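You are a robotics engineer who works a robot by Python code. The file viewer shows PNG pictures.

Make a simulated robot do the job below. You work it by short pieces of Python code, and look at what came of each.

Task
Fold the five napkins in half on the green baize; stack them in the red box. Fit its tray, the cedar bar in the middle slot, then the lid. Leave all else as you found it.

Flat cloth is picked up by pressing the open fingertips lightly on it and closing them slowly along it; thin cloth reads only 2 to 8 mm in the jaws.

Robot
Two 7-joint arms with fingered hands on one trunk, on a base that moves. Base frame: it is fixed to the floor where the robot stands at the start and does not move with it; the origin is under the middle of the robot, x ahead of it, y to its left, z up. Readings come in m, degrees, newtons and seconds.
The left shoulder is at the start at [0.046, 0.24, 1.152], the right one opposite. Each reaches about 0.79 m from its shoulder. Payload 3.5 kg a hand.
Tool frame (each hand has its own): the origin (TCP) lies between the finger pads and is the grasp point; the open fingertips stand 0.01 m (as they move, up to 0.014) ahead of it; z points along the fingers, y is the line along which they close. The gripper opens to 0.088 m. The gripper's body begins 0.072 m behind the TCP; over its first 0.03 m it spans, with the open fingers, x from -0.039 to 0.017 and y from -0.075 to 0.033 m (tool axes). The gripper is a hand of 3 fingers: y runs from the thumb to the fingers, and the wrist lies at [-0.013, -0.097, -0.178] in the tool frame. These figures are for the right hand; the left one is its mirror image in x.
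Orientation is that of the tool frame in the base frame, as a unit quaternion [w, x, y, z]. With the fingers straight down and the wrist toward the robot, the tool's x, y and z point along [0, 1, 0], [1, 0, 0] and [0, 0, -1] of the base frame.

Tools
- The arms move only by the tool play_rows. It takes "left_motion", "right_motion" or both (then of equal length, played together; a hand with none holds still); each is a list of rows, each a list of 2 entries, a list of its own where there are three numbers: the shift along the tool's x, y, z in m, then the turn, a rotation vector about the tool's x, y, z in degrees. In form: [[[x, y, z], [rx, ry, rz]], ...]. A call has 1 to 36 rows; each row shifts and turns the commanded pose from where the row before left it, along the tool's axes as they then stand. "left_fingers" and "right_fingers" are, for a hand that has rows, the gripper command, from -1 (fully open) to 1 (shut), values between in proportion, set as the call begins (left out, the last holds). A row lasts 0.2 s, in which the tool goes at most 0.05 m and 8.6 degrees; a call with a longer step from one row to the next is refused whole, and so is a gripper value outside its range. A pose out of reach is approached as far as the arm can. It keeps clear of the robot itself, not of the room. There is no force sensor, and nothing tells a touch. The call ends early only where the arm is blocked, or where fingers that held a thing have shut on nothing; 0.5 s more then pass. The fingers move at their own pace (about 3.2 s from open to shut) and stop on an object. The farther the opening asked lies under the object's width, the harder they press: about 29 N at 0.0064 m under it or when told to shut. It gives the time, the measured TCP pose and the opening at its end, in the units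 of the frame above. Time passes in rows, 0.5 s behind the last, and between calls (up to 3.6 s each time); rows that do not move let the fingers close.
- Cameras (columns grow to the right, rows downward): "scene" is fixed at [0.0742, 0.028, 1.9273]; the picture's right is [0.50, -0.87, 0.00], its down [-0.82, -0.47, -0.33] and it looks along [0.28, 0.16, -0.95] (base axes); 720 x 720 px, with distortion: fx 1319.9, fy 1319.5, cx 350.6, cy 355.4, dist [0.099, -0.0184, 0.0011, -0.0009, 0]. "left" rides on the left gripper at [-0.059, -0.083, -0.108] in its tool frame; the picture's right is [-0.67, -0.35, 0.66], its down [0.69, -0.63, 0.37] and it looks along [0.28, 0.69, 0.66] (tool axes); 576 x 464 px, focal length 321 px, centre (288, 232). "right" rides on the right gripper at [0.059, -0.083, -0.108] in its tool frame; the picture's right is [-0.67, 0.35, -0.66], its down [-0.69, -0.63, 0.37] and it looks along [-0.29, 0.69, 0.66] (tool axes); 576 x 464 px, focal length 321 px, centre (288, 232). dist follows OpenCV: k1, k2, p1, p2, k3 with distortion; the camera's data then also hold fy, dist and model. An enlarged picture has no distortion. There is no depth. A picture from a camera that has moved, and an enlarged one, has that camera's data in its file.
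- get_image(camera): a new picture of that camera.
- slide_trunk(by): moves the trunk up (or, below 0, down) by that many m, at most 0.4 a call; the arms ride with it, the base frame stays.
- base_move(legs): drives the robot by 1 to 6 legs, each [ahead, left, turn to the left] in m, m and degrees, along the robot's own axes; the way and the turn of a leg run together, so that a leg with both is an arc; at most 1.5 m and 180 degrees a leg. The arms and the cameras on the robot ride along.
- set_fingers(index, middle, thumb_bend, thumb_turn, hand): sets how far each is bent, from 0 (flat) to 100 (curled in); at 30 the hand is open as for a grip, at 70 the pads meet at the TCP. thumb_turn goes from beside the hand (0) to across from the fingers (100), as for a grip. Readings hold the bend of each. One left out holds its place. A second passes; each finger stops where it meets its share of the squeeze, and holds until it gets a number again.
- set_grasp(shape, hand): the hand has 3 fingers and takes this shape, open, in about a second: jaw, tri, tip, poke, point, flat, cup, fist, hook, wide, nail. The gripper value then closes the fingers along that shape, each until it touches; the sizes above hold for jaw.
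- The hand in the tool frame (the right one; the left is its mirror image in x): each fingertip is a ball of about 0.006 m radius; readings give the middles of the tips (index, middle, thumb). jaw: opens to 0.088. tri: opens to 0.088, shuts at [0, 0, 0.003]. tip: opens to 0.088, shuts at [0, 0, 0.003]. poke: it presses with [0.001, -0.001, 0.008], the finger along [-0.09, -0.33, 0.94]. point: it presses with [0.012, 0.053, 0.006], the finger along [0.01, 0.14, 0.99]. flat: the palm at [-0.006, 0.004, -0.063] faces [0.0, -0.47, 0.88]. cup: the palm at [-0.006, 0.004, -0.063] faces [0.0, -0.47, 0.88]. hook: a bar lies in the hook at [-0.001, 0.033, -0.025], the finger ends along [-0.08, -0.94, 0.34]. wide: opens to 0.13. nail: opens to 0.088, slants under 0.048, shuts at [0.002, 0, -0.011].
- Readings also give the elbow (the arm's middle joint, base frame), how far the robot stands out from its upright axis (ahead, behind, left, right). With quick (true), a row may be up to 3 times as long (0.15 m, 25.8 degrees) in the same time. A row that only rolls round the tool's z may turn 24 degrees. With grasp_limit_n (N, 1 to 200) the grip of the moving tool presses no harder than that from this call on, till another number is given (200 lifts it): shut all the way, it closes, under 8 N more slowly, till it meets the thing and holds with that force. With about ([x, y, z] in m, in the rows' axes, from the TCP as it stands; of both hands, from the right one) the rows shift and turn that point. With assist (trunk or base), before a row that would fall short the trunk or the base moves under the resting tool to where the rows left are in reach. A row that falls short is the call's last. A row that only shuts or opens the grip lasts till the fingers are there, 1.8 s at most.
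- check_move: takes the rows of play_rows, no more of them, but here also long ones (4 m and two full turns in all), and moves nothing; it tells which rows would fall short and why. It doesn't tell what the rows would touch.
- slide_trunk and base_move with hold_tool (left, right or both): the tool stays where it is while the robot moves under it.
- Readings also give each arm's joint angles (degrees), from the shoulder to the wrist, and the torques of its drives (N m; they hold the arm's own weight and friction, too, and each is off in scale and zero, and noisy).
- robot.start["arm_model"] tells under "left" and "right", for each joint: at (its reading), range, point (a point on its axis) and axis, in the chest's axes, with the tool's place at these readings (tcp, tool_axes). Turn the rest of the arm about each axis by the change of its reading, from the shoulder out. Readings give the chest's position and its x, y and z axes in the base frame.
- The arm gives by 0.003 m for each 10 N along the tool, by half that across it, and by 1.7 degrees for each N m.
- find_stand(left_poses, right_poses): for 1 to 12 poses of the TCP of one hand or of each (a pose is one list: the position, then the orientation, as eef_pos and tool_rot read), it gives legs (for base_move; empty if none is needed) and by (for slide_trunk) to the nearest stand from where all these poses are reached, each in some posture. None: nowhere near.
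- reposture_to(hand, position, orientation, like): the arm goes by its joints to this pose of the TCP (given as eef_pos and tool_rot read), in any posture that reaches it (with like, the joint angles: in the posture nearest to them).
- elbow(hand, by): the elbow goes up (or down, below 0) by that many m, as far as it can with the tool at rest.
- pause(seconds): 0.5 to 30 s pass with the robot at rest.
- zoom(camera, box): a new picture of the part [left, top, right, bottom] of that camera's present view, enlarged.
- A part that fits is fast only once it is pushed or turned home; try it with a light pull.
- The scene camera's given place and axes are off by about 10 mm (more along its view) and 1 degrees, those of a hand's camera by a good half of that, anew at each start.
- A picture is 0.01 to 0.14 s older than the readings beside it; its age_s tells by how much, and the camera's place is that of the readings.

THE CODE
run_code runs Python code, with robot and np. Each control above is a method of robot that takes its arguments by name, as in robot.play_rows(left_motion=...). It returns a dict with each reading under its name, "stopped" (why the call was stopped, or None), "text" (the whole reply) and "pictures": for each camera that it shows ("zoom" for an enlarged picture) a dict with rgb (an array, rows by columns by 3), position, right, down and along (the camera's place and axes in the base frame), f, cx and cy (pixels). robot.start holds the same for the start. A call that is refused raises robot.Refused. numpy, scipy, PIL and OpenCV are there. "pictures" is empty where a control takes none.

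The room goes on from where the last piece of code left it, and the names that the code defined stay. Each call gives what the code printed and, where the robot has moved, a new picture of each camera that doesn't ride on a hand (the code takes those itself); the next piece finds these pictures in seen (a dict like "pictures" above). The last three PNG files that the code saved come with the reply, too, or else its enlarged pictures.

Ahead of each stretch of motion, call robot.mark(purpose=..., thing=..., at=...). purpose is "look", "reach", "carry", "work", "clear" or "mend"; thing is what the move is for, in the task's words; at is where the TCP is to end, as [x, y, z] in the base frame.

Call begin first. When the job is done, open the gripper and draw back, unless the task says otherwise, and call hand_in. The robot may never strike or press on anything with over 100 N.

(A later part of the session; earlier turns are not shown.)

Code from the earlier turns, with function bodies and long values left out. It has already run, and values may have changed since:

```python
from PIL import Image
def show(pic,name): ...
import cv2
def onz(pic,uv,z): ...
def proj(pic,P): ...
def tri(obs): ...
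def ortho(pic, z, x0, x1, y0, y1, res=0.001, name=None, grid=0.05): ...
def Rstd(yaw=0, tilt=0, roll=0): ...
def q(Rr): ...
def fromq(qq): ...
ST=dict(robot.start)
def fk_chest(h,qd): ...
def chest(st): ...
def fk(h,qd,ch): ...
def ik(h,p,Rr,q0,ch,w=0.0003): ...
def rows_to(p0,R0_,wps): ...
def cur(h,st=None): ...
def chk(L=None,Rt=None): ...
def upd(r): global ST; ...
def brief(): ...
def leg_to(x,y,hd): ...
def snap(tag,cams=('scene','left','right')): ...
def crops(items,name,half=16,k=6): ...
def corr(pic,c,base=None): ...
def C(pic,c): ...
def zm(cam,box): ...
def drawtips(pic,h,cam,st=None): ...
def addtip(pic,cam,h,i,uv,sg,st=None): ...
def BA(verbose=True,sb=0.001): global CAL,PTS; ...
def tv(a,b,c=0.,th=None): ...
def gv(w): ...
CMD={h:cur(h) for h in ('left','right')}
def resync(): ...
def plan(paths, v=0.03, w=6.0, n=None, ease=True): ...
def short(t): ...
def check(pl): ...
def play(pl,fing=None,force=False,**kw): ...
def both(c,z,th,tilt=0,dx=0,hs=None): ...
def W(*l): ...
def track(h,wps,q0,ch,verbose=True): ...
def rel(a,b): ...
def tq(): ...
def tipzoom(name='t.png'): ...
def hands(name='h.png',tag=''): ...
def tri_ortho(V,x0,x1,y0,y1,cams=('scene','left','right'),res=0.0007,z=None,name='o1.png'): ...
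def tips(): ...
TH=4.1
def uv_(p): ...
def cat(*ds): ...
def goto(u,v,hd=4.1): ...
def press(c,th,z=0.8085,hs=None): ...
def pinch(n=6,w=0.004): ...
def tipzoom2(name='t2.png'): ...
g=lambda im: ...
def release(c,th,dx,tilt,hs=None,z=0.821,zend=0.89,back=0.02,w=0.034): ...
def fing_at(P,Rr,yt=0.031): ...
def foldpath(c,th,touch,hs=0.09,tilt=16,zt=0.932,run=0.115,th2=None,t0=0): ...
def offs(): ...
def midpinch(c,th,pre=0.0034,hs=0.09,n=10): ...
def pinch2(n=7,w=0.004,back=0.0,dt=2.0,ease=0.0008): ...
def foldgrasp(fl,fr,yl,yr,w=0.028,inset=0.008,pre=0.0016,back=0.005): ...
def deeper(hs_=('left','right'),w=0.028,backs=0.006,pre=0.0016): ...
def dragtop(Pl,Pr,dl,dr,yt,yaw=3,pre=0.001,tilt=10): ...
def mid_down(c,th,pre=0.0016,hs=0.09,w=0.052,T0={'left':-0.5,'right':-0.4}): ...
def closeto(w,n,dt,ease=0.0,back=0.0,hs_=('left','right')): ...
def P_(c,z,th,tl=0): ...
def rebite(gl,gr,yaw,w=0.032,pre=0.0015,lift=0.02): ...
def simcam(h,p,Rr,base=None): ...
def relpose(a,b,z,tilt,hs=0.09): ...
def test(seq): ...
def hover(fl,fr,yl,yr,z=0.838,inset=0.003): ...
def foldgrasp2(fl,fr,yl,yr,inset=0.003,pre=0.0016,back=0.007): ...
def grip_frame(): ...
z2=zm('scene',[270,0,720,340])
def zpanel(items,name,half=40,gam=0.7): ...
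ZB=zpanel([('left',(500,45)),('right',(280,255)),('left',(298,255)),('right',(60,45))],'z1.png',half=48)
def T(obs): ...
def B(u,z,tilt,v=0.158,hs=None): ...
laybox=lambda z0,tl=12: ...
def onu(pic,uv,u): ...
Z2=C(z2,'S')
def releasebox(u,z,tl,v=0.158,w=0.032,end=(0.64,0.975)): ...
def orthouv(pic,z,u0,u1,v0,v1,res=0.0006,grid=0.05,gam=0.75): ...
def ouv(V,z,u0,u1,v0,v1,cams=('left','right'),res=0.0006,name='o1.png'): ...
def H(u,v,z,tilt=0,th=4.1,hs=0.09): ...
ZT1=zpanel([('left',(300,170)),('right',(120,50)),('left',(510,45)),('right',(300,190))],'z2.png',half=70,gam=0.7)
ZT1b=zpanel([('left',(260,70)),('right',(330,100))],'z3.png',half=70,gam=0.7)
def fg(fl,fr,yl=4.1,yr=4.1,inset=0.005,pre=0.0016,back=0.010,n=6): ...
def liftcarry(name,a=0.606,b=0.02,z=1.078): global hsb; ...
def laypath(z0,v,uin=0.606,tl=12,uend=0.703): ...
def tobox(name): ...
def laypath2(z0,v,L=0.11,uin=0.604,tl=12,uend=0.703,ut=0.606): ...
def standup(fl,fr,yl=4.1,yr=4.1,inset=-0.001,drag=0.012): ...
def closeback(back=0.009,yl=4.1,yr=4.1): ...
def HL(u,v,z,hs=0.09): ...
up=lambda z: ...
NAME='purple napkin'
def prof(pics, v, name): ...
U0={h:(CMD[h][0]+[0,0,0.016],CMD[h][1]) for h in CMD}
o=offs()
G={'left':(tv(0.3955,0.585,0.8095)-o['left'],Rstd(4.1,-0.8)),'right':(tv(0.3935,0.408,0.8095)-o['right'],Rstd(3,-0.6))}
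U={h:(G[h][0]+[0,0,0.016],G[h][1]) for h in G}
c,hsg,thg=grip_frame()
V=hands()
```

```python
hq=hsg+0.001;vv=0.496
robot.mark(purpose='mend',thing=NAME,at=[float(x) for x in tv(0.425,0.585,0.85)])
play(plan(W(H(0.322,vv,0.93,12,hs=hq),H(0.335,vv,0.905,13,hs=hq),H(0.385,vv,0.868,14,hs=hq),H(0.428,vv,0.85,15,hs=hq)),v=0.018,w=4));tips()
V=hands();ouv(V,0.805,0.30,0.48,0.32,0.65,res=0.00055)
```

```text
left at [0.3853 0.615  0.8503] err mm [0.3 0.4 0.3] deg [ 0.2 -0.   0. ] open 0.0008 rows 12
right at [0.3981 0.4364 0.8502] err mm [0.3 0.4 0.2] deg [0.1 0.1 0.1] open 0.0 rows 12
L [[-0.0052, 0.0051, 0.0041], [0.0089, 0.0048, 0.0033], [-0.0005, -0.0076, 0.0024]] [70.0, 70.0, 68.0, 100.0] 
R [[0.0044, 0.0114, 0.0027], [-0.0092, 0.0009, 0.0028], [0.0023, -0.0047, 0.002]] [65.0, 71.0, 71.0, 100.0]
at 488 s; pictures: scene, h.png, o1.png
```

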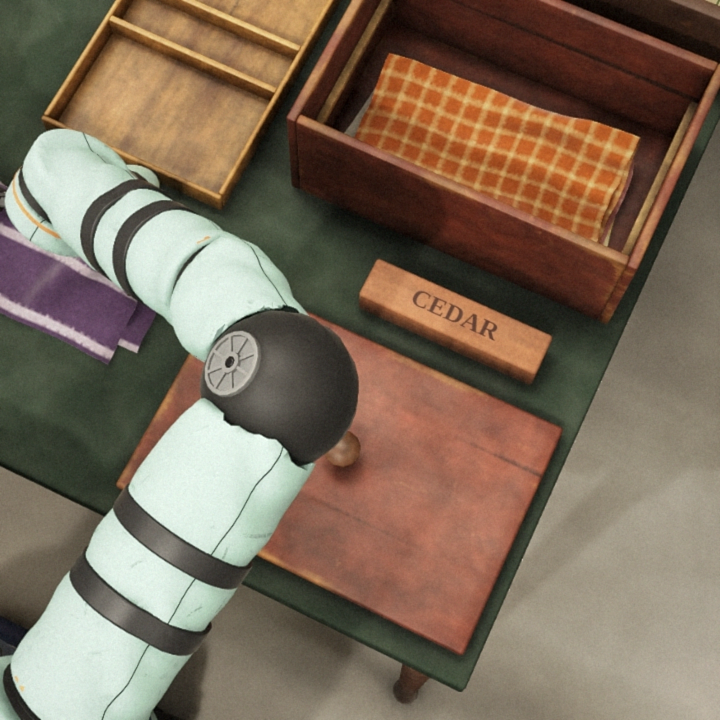

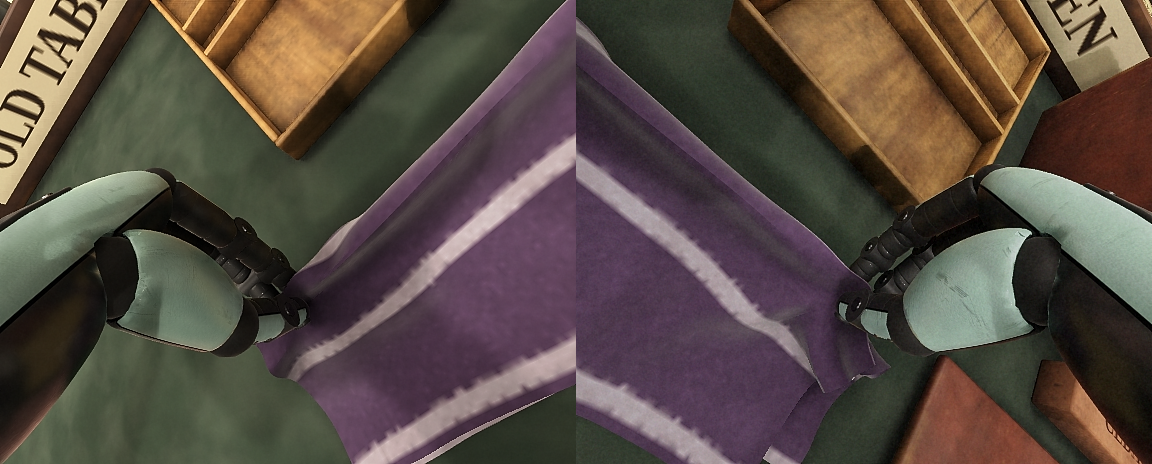

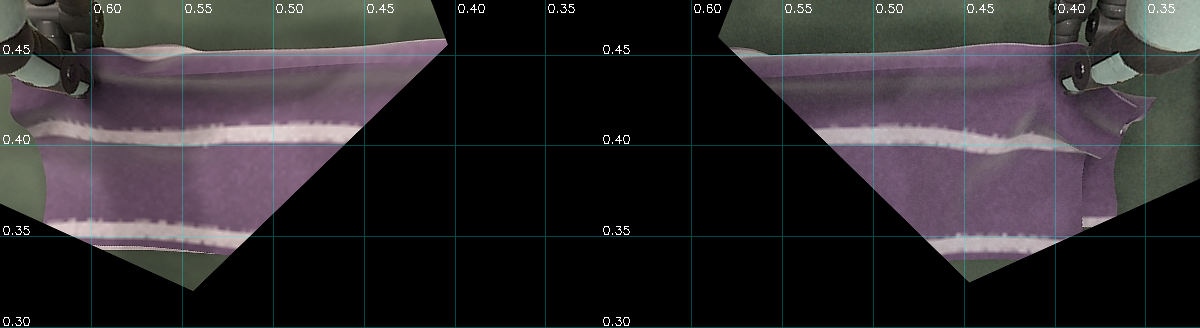

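```python
robot.mark(purpose='mend',thing=NAME,at=[float(x) for x in tv(0.476,0.585,0.822)])
play(plan(W(H(0.455,vv,0.83,15,hs=hq),H(0.476,vv,0.821,15,hs=hq)),v=0.014,w=4));tips()
V=snap('p');Image.fromarray(np.hstack([V['left']['rgb'],V['right']['rgb']])).save('h.png');ouv(V,0.805,0.33,0.51,0.32,0.65,cams=('left','right','scene'),res=0.0007)
```

```text
left at [0.4331 0.6178 0.821 ] err mm [ 0.2 -0.3  0. ] deg [ 0.1 -0.1 -0. ] open 0.0008 rows 5
right at [0.4466 0.4401 0.8207] err mm [ 0.9  0.6 -0.3] deg [0.1 0.2 0.1] open 0.0 rows 5
L [[-0.0052, 0.0051, 0.0041], [0.0089, 0.0048, 0.0033], [-0.0005, -0.0076, 0.0024]] [70.0, 70.0, 68.0, 100.0] 
R [[0.0044, 0.0114, 0.0027], [-0.0092, 0.0009, 0.0028], [0.0023, -0.0047, 0.002]] [65.0, 71.0, 71.0, 100.0]
at 490 s; pictures: scene, h.png, o1.png
```

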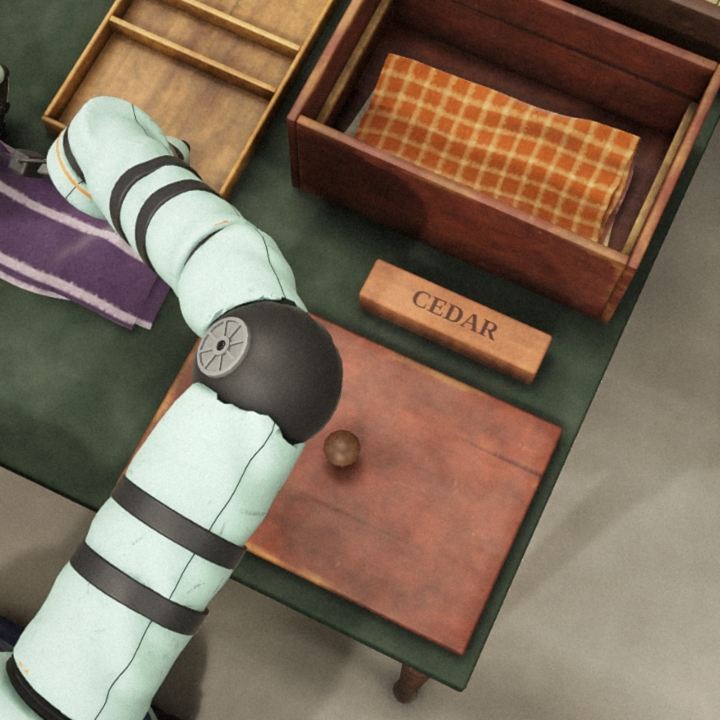

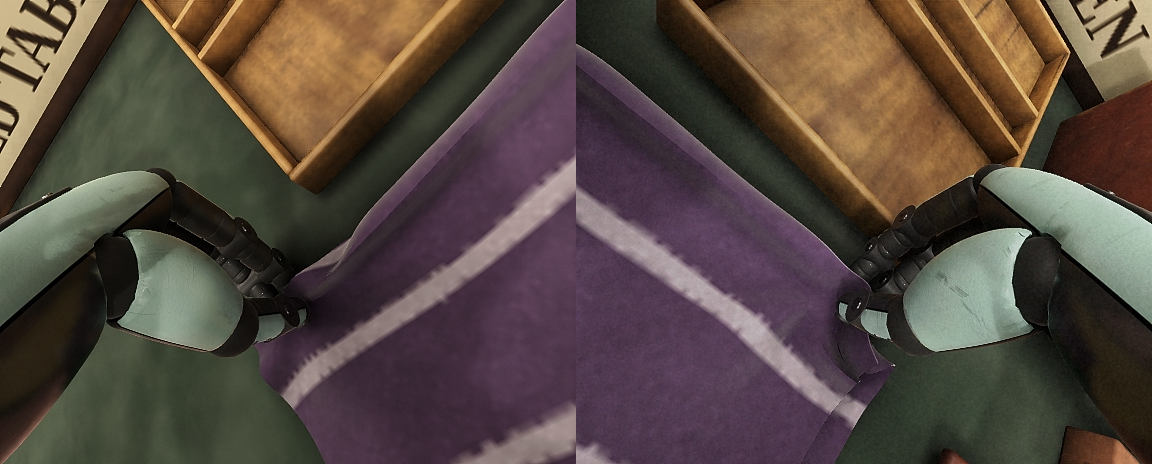

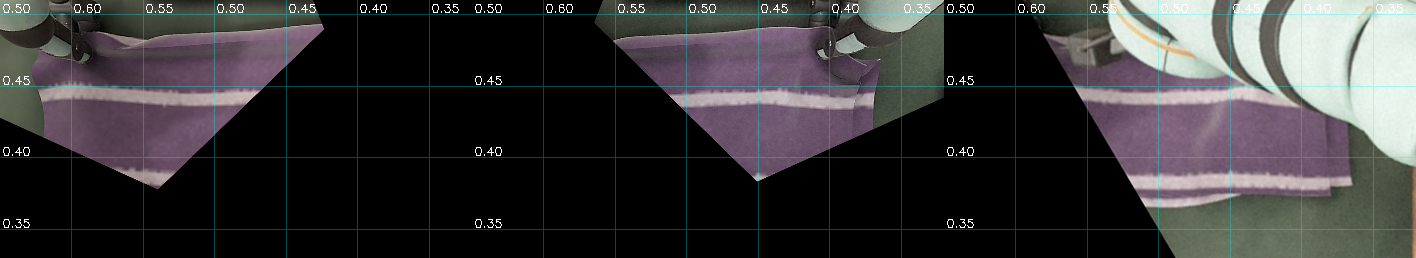

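```python
hsb=hq
carry=relpose(0.606,0.02,1.07,0,hsb)
robot.mark(purpose='carry',thing=NAME,at=[float(x) for x in carry['left'][0]])
play(plan(W(H(0.465,vv,0.845,14,hs=hq),H(0.44,vv-0.003,0.92,8,hs=hq),H(0.455,vv-0.012,1.0,3,hs=hq),carry),v=0.024,w=4));tips()
V=hands('h0.png')
if ST['left_opening']<0.0015 and ST['right_opening']<0.0015:
    V,zs=tobox(NAME)
```

```text
left at [0.4505 0.5938 1.0704] err mm [ 0.1 -0.1  0.4] deg [-0.1  0.1  0.2] open 0.0008 rows 13
right at [0.4632 0.4156 1.07  ] err mm [0.3 0.3 0. ] deg [-0.2 -0.   0.2] open 0.0 rows 13
L [[-0.0052, 0.0051, 0.0041], [0.0089, 0.0048, 0.0033], [-0.0005, -0.0076, 0.0024]] [70.0, 70.0, 68.0, 100.0] 
R [[0.0044, 0.0114, 0.0027], [-0.0092, 0.0009, 0.0028], [0.0023, -0.0047, 0.002]] [65.0, 71.0, 71.0, 100.0]
base [-0.0047, 0.1417, 4.4] [0.0054 0.1417]
[0.607  0.2463] [0.6074 0.0673] 1.0698
at 496 s; pictures: scene, h0.png, h.png, z1.png
```

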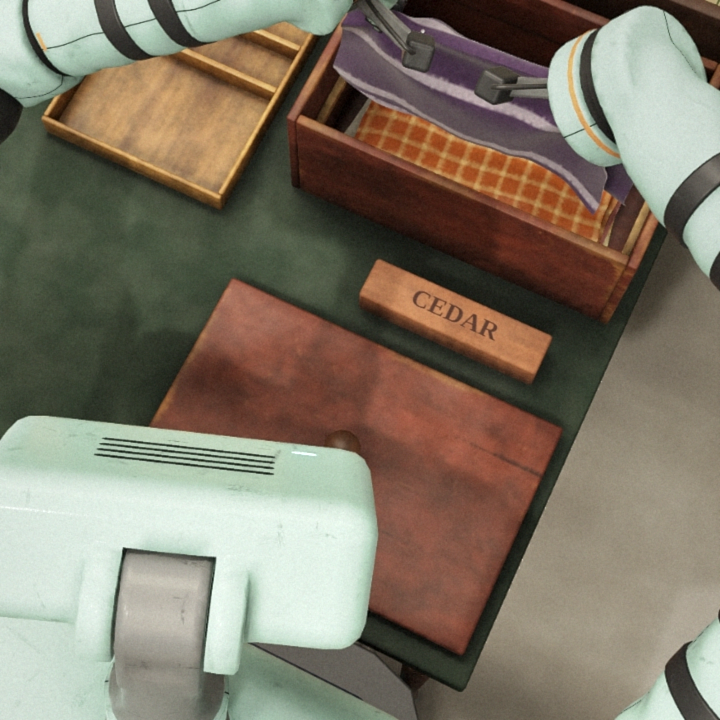

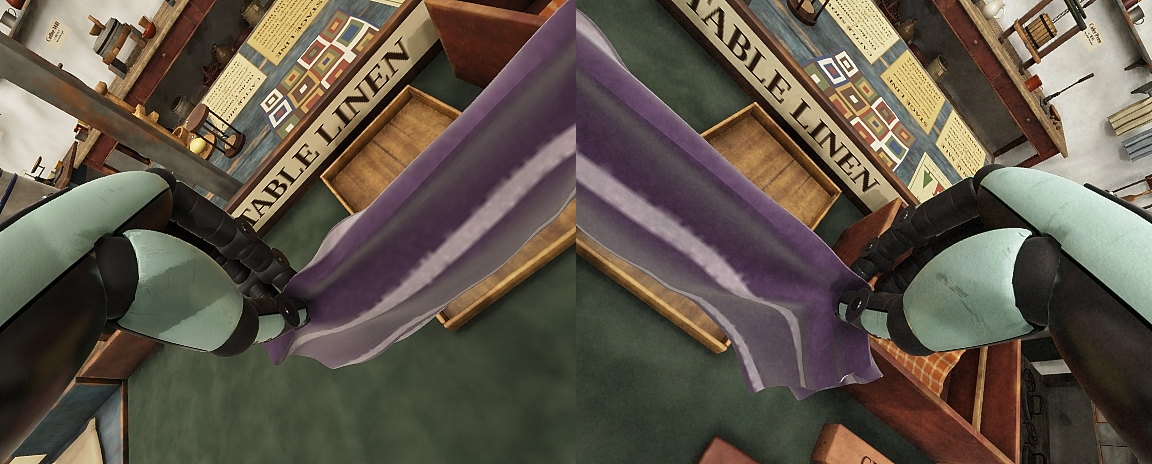

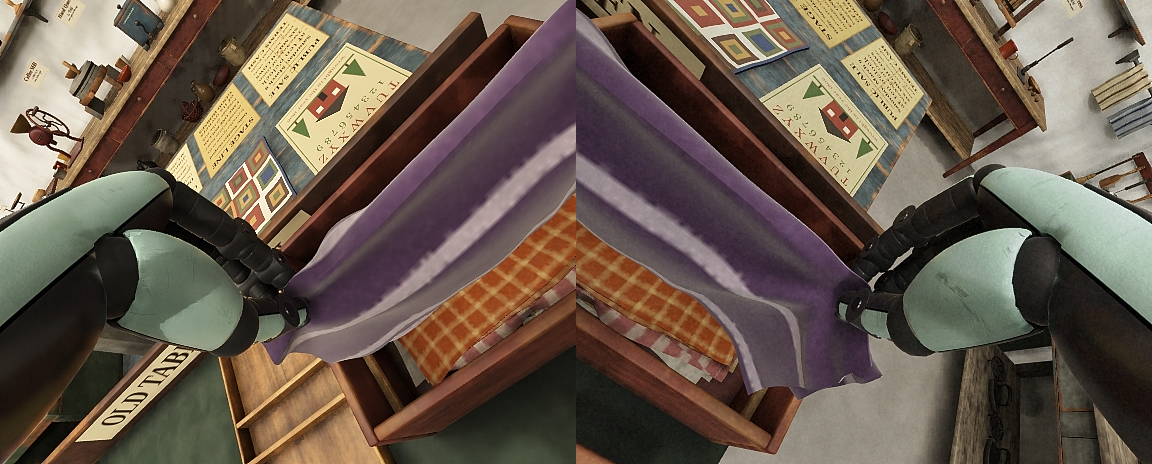

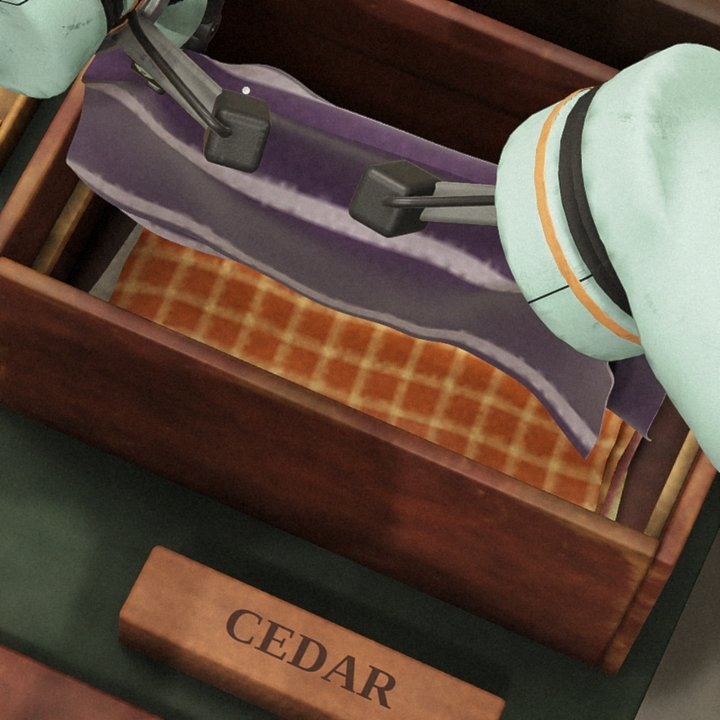

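```python
robot.mark(purpose='carry',thing=NAME,at=[float(x) for x in tv(0.707,0.249,0.856)])
v=0.160
play(plan(W(B(0.613,1.04,0,v),B(0.609,0.995,0,v),B(0.586,0.945,1,v),B(0.592,0.922,3,v),B(0.643,0.884,7,v),B(0.684,0.864,10,v),B(0.707,0.856,10,v)),v=0.02,w=4));tips()
V=snap('p');Image.fromarray(np.hstack([V['left']['rgb'],V['right']['rgb']])).save('h.png');ouv(V,0.828,0.55,0.78,-0.01,0.33)
```

```text
left at [0.6873 0.3001 0.8565] err mm [-0.1  0.7  0.5] deg [-0.2 -0.   0.2] open 0.0008 rows 17
right at [0.6999 0.1223 0.8564] err mm [-0.3  1.4  0.4] deg [ 0.2 -0.1  0.3] open 0.0 rows 17
L [[-0.0052, 0.0051, 0.0041], [0.0089, 0.0048, 0.0033], [-0.0005, -0.0076, 0.0024]] [70.0, 70.0, 68.0, 100.0] 
R [[0.0044, 0.0114, 0.0027], [-0.0091, 0.0007, 0.0034], [0.0023, -0.0047, 0.002]] [65.0, 71.0, 71.0, 100.0]
at 500 s; pictures: scene, h.png, o1.png
```

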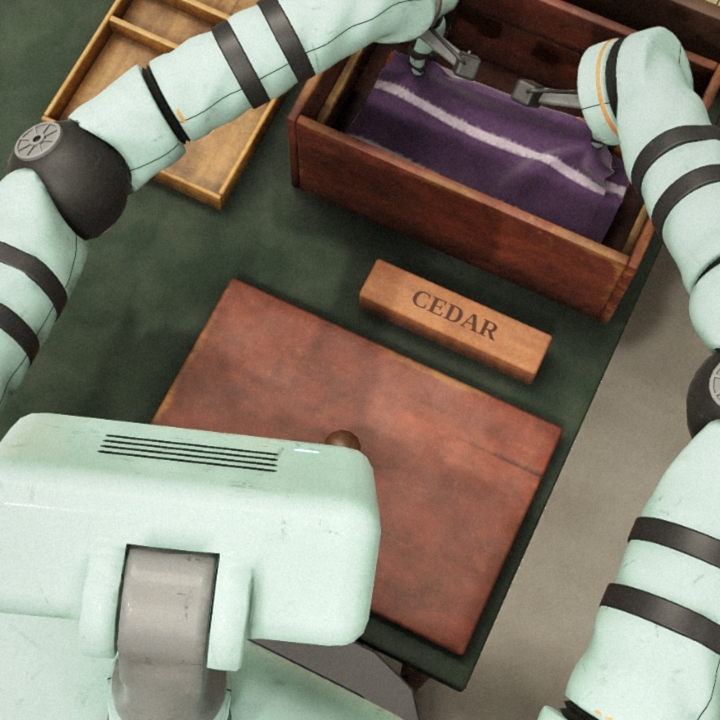

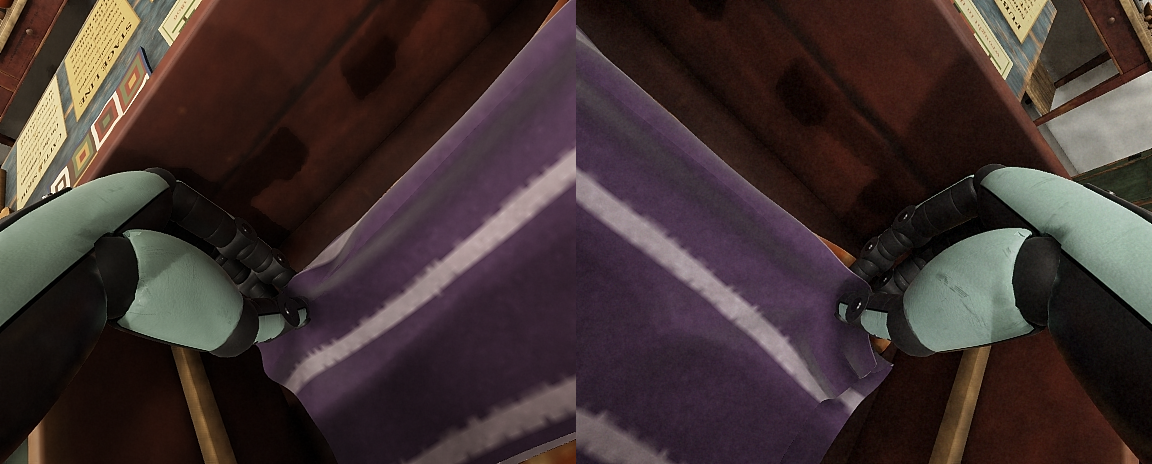

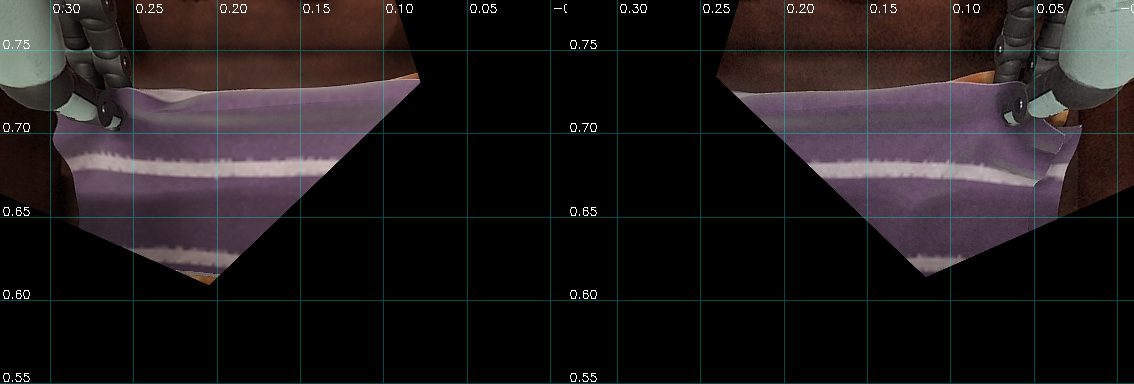

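```python
robot.mark(purpose='clear',thing=NAME,at=[float(x) for x in tv(0.70,0.249,0.90)])
a=B(0.707,0.856,10,v)
pl=plan(W(B(0.711,0.860,6,v),B(0.716,0.876,0,v),B(0.708,0.898,0,v)),v=0.012,w=4)
play({h:[a[h]]*4+pl[h] for h in pl},fing=gv(0.036));tips()
V=hands()
```

```text
left at [0.6882 0.3    0.899 ] err mm [-0.1  0.5  1. ] deg [-0.1 -0.2  0.1] open 0.0353 rows 10
right at [0.7007 0.1224 0.8983] err mm [-0.4  1.5  0.3] deg [ 0.  -0.2  0.1] open 0.0338 rows 10
L [[-0.0047, 0.024, 0.0037], [0.0087, 0.0243, 0.0046], [-0.0003, -0.0248, 0.0015]] [53.0, 53.0, 53.0, 100.0] 
R [[0.0052, 0.0231, 0.004], [-0.0088, 0.0242, 0.0029], [-0.0001, -0.024, 0.0032]] [54.0, 54.0, 56.0, 100.0]
at 503 s; pictures: scene, h.png
```

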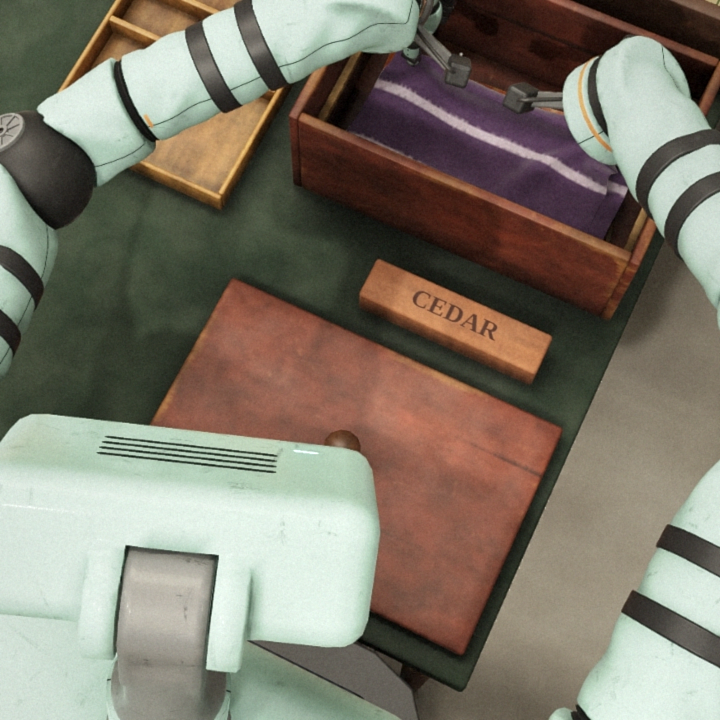

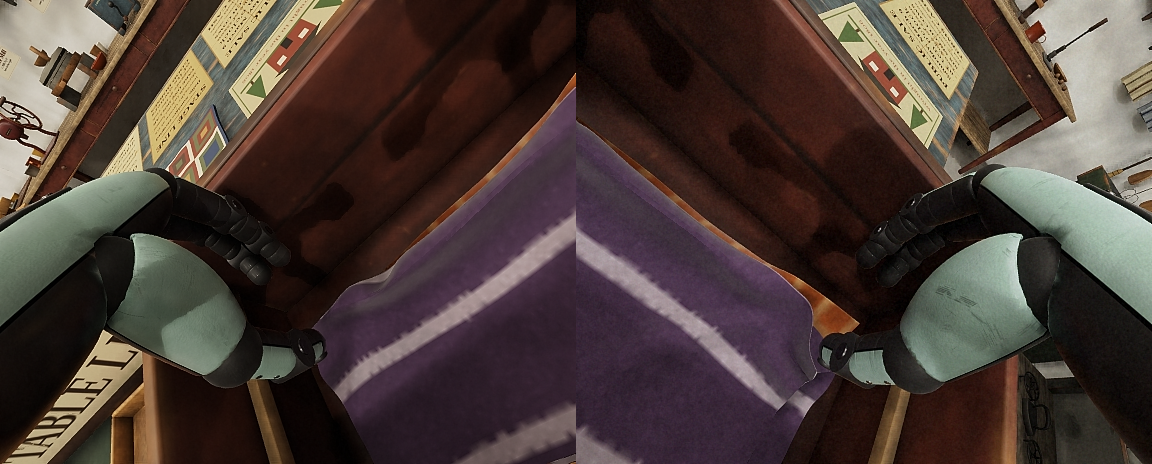

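```python
robot.mark(purpose='clear',thing=NAME,at=[float(x) for x in tv(0.635,0.249,0.98)])
play(plan(W(B(0.685,0.935,0,v),B(0.635,0.98,0,v)),v=0.02,w=4))
V=snap('stack');Image.fromarray(np.hstack([V['left']['rgb'],V['right']['rgb']])).save('h.png');ouv(V,0.832,0.55,0.78,-0.01,0.33);VS5=V
Zs=zpanel([('left',(420,390)),('right',(160,380)),('left',(370,290)),('right',(220,300))],'z1.png',half=70,gam=0.55)
```

```text
left at [0.6148 0.2953 0.9802] err mm [-0.7  1.   0.2] deg [-0.1 -0.2  0.1] open 0.0353 rows 7
right at [0.6281 0.1165 0.9805] err mm [-0.2  0.8  0.5] deg [-0.1 -0.1  0.2] open 0.0338 rows 7
at 505 s; pictures: scene, h.png, o1.png, z1.png
```

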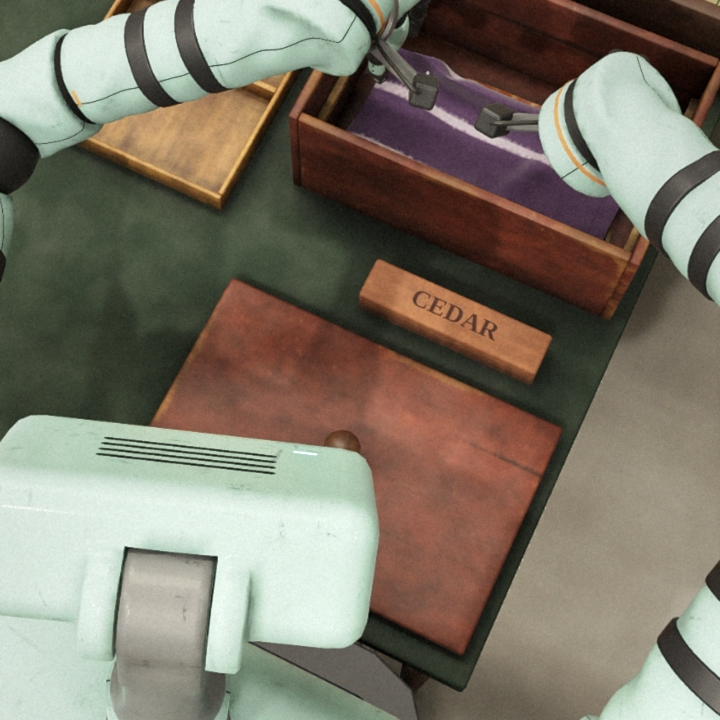

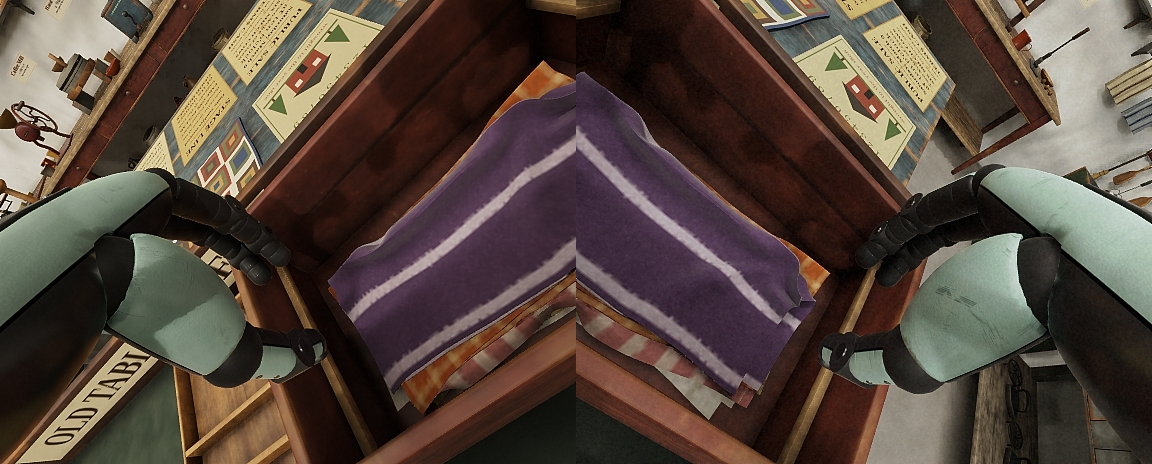

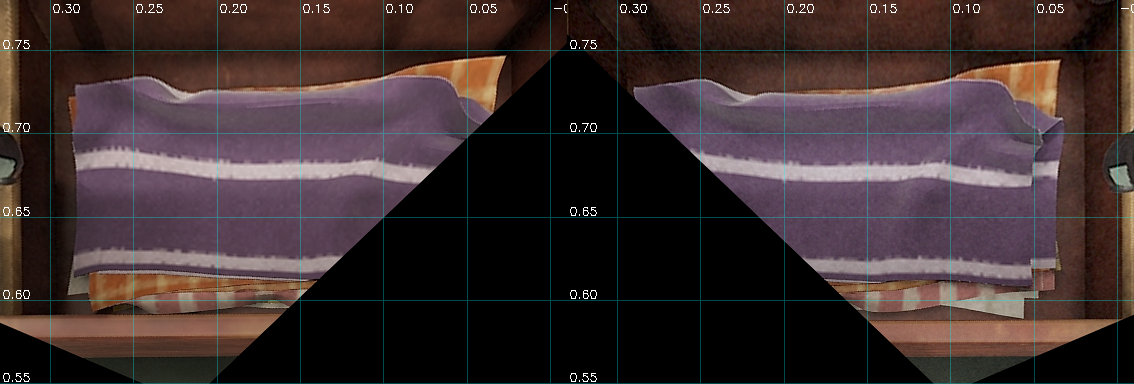

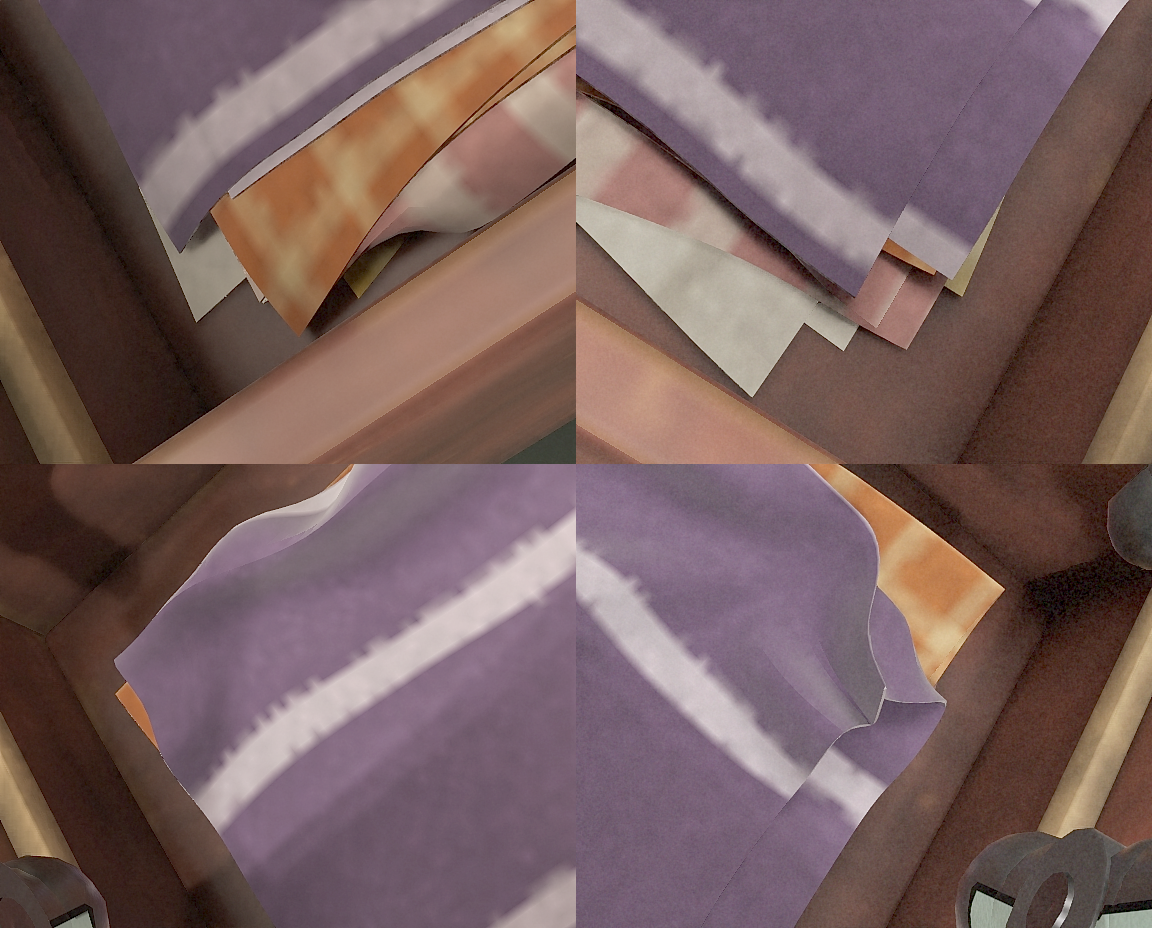

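```python
print('NL top notch');NLn=T([(ZT1[0],(277,392)),(ZT1[1],(168,76))])
print('NL bottom');T([(ZT1[0],(368,459)),(ZT1[1],(104,215))])
zt=NLn[2]+0.0005
def PZ(n,pic,uv,z):
    p=uv_(onz(pic,uv,z));print(n,p.round(4));return p
for n,pic,uv in [('FL outer',ZT1b[0],(96,285)),('FR outer',ZT1b[1],(470,228)),('div2 L end near',ZT1b[0],(203,418)),('div2 L end far',ZT1b[0],(199,408)),('div2 R near',ZT1b[1],(379,384)),('div2 R far',ZT1b[1],(385,374)),('div1 L near',ZT1[0],(97,91)),('div1 L far',ZT1[0],(90,79)),('div1 R near',ZT1[3],(459,105)),('div1 R far',ZT1[3],(465,94)),('NL outer',ZT1[1],(146,74))]:
    PZ(n,pic,uv,zt)
PZ('NR bottom',ZT1[2],(416,30),0.802);PZ('NL bottom',ZT1[1],(104,215),0.802)
print(ST['robot x, y, heading'])
```

```text
NL top notch
u,v,z [0.5173 0.546  0.8277] [0.0006, 0.0006]
NL bottom
u,v,z [0.5127 0.546  0.8041] [0.0003, 0.0003]
FL outer [0.8096 0.5476]
FR outer [0.8142 0.3602]
div2 L end near [0.684  0.5427]
div2 L end far [0.6897 0.5421]
div2 R near [0.6831 0.3657]
div2 R far [0.6899 0.3654]
div1 L near [0.6318 0.5423]
div1 L far [0.6381 0.5421]
div1 R near [0.6332 0.3657]
div1 R far [0.639  0.3655]
NL outer [0.5148 0.5468]
NR bottom [0.5143 0.3622]
NL bottom [0.5152 0.5474]
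[-0.0048, 0.1418, 4.5]
at 505 s; pictures: none, as the robot has not moved
```

```python
def Pq(u,v,z,yaw,tilt=0,roll=0): return (tv(u,v,z),Rstd(TH+yaw,tilt,roll))
def t1(h,seq): return check({h:seq})
seq=[Pq(0.655,0.42,0.96,0),Pq(0.6615,0.4545,0.82,0),Pq(0.65,0.45,0.97,0),Pq(0.63,0.38,0.975,-45),Pq(0.65,0.26,0.975,-90),Pq(0.67,0.158,0.965,-90),Pq(0.67,0.158,0.896,-90)]
print(t1('left',seq)[:600])
print(t1('right',[Pq(0.46,0.09,0.98,0),Pq(0.49,0.125,0.85,0),Pq(0.49,0.125,0.82,0),Pq(0.49,0.125,0.97,0),Pq(0.58,0.14,0.975,45),Pq(0.67,0.158,0.965,90),Pq(0.67,0.158,0.905,90)])[:600])
print(t1('right',[Pq(0.46,0.09,0.98,0),Pq(0.49,0.125,0.85,0),Pq(0.49,0.125,0.82,0),Pq(0.49,0.125,0.97,0),Pq(0.58,0.14,0.975,-45),Pq(0.67,0.158,0.965,-90),Pq(0.67,0.158,0.905,-90)])[:600])
print(ST["left joints allow a turn about the tool's z of"],ST["right joints allow a turn about the tool's z of"],ST['left_joint angles'],ST['right_joint angles'])
x=T([(ZB[0],(48,87)),(ZB[1],(435,40))])
zc1=zm('scene',[340,240,570,400]);show(zc1,'z1.png');Zc1=C(zc1,'scene')
```

```text
every row is in reach
right hand would fall short: row 6, 7 (row 6: joint 7 at its end (1 is at the shoulder); short by 0.086 m and 42.0 degrees; the last pose is in reach with the trunk moved by -0.05 m; with assist the robot looks for a place from which the rows are in reach)
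right hand would fall short: row 5, 6, 7 (row 5: the arm would meet the other arm; short by 0.016 m and 8.0 degrees; no clear posture reaches the last pose from here; it does with the base 0.1 m ahead and 0.0 to the left and the trunk moved by -0.15; with assist the robot looks for a place from which the rows are in reach)
[120.0, -90.0] [90.0, -30.0] [85.5, 42.1, -40.5, 92.8, 87.9, -118.3, 93.6] [131.6, 47.1, -110.1, 89.9, -112.2, 64.8, -123.1]
u,v,z [ 0.8495 -0.0179  0.8987] [0.0, 0.0]
at 505 s; pictures: scene, z1.png
```

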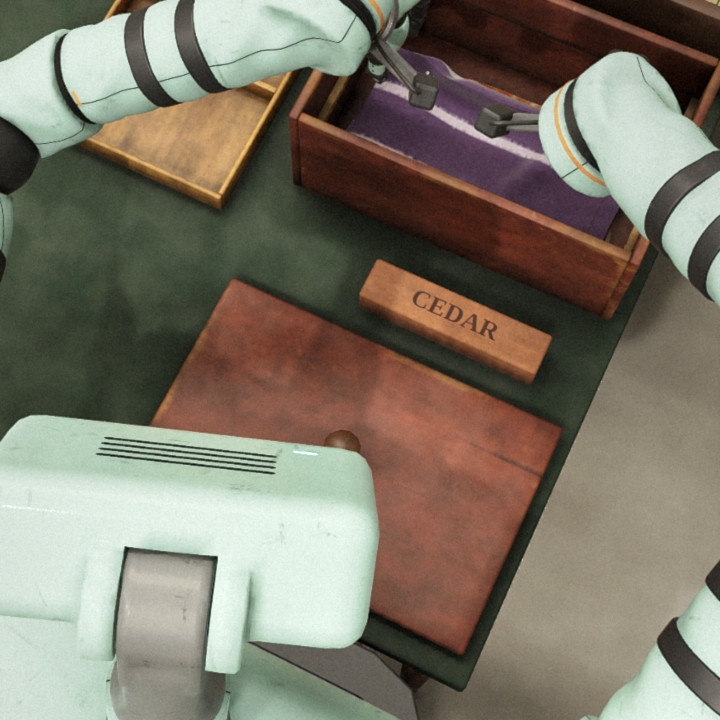

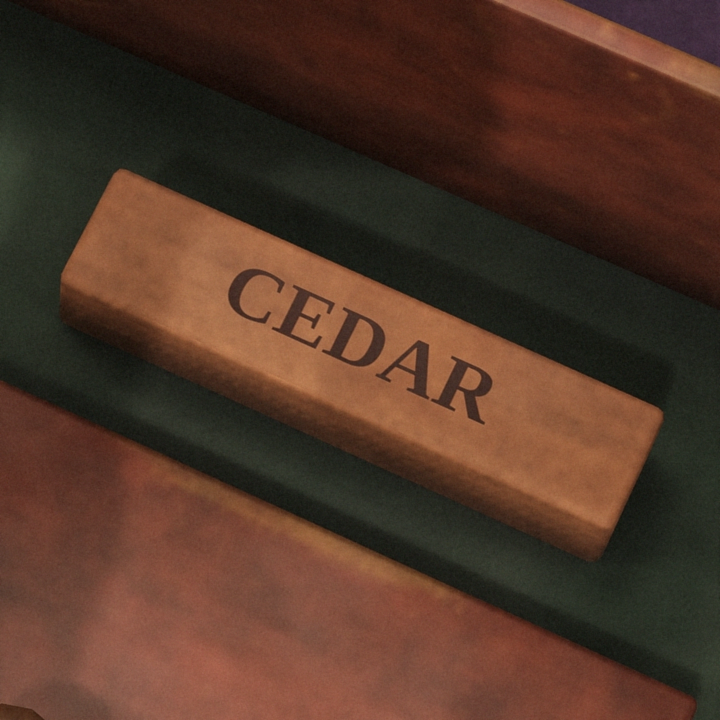

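```python
path={'left':[Pq(0.645,0.36,0.972,0),Pq(0.655,0.435,0.93,0),Pq(0.6615,0.4545,0.872,0)],
      'right':[Pq(0.57,0.02,0.985,0),Pq(0.49,-0.05,0.975,4),Pq(0.43,-0.10,0.96,10)]}
pl=plan(path,v=0.03,w=4);print(check(pl),len(pl['left']))
robot.mark(purpose='reach',thing='tray',at=[float(x) for x in tv(0.6615,0.4545,0.872)])
play(pl,fing={'left':gv(0.075)});tips()
V=snap('tray');Image.fromarray(np.hstack([V['left']['rgb'],V['right']['rgb']])).save('h.png');VT=V
ouv(V,0.828,0.48,0.84,0.30,0.60,cams=('left','scene'),res=0.0006)
```

```text
every row is in reach 12
left at [0.6264 0.5018 0.8716] err mm [-0.9  1.2 -0.4] deg [ 0.  -0.2  0.1] open 0.0749 rows 12
right at [ 0.4351 -0.0679  0.9601] err mm [-0.9  1.1  0.1] deg [0.2 0.  0.1] open 0.0338 rows 12
L [[-0.0056, 0.0432, 0.0038], [0.009, 0.043, 0.0039], [-0.0004, -0.0436, 0.0022]] [36.0, 36.0, 37.0, 98.0] 
R [[0.0052, 0.0231, 0.004], [-0.0088, 0.0242, 0.0029], [-0.0001, -0.024, 0.0032]] [54.0, 54.0, 56.0, 100.0]
at 508 s; pictures: scene, h.png, o1.png
```

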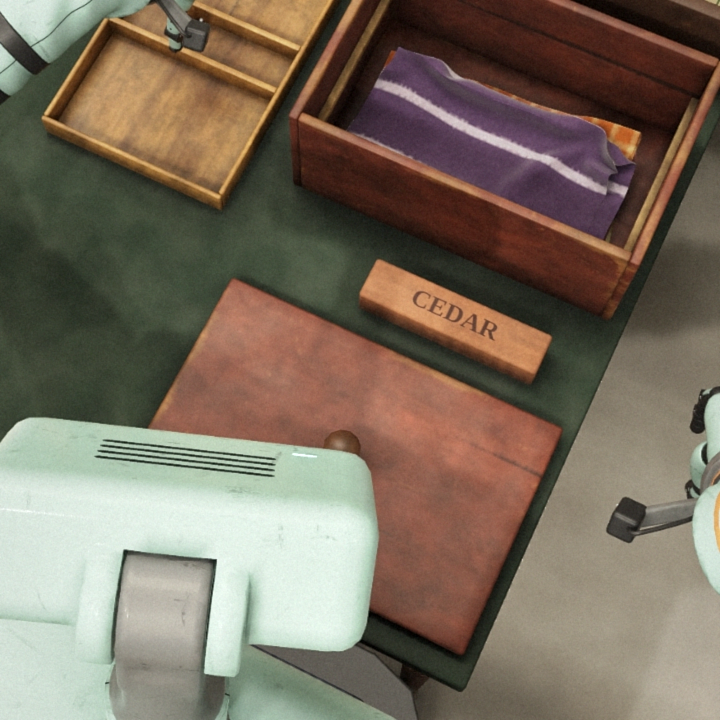

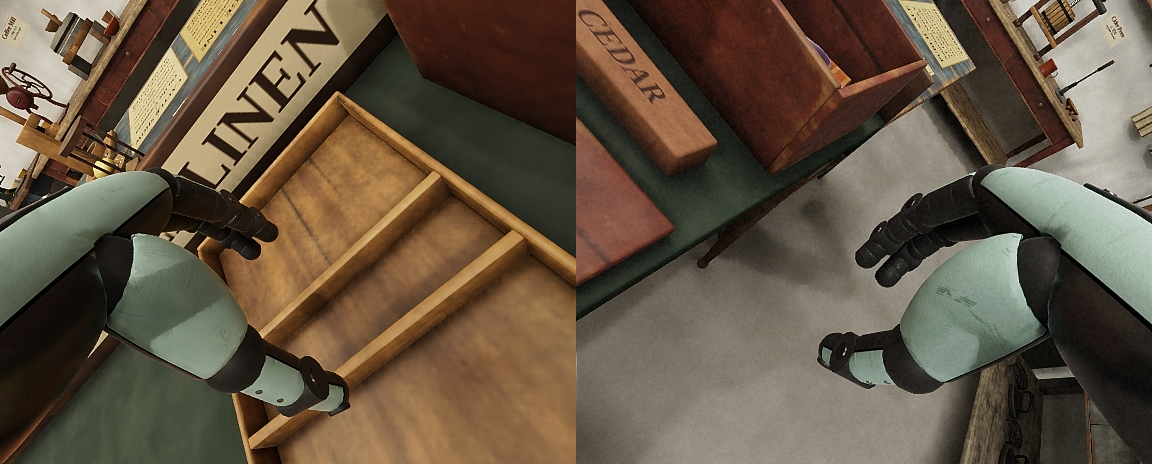

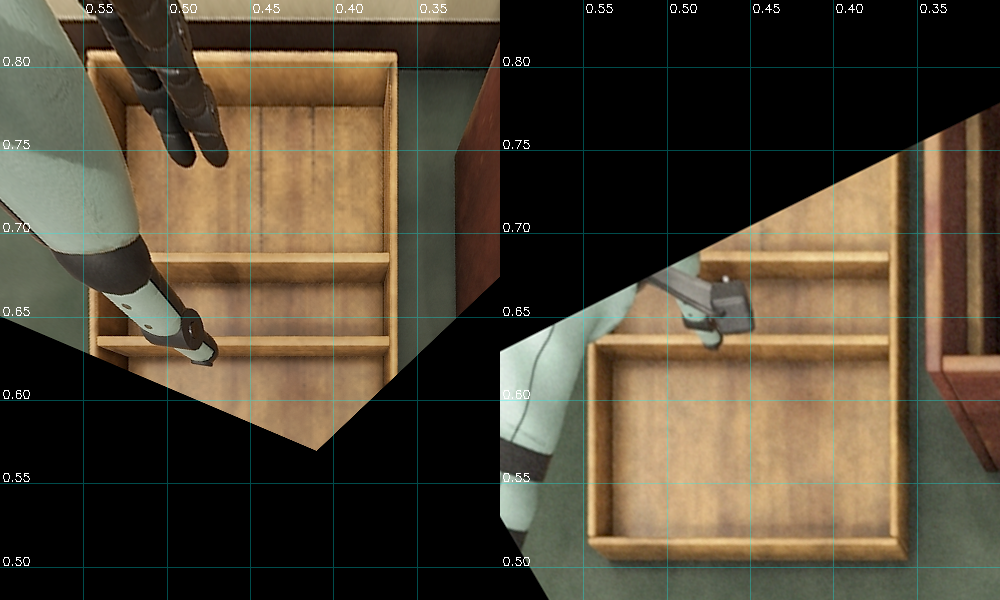

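```python
z2n=zm('scene',[270,0,720,340]);Z2n=C(z2n,'S')
a=cv2.cvtColor(z2['rgb'],cv2.COLOR_RGB2GRAY).astype(np.float32);b=cv2.cvtColor(z2n['rgb'],cv2.COLOR_RGB2GRAY).astype(np.float32)
def track(a,b,p,r=14,s=14):
    x,y=p;t=a[y-r:y+r+1,x-r:x+r+1];y0=max(y-r-s,0);x0=max(x-r-s,0);m=cv2.matchTemplate(b[y0:y+r+s+1,x0:x+r+s+1],t,cv2.TM_CCOEFF_NORMED)
    j,i=np.unravel_index(m.argmax(),m.shape);f=lambda l,c,r_:0.5*(l-r_)/(l-2*c+r_)
    dx=f(*m[j,i-1:i+2]) if 0<i<m.shape[1]-1 else 0;dy=f(*m[j-1:j+2,i]) if 0<j<m.shape[0]-1 else 0
    return np.array([x0+i+dx+r,y0+j+dy+r]),float(m.max())
for n,p,z in [('NL',(42,212),0.928),('NR',(575,443),0.928),('FR',(698,138),0.928),('cedar',(445,565),0.826)]:
    q_,s=track(a,b,p);print(n,round(s,2),uv_(onz(Z2,p,z)).round(4),(1000*(uv_(onz(Z2n,q_,z))-uv_(onz(Z2,p,z)))).round(1))
ZS1=zpanel([('scene',(620,262)),('scene',(680,80)),('scene',(315,110)),('scene',(370,60))],'z1.png',half=60,gam=0.7)
robot.mark(purpose='reach',thing='tray',at=[float(x) for x in tv(0.6607,0.4545,0.8205)])
o=offs()['left'];p,Rr=Pq(0.6607,0.4545,0.8205,0)
play(plan({'left':[(p-o,Rr)]},v=0.014),fing=gv(0.068));tips();tq()
V=hands()
```

```text
NL 0.98 [0.5681 0.3077] [ 3.4 -0.8]
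NR 0.98 [0.5683 0.0059] [ 5.7 -0.8]
FR 0.98 [0.7624 0.0128] [5.6 0.5]
cedar 1.0 [0.52   0.0406] [0. 0.]
left at [0.6265 0.5005 0.8209] err mm [-0.9  1.1  0. ] deg [ 0.  -0.2  0.1] open 0.0669 rows 5
L [[-0.0048, 0.04, 0.0033], [0.009, 0.0399, 0.0036], [0.0005, -0.0411, 0.0018]] [39.0, 39.0, 40.0, 99.0] 
R [[0.0052, 0.0231, 0.004], [-0.0088, 0.0242, 0.0029], [-0.0001, -0.024, 0.0032]] [54.0, 54.0, 56.0, 100.0]
tq L [13.8, 6.17, 5.76, 2.23, -0.13, 0.3, 0.12] R [5.8, -2.91, 5.11, -1.75, -0.3, -0.18, 0.16]
at 509 s; pictures: scene, z1.png, h.png
```

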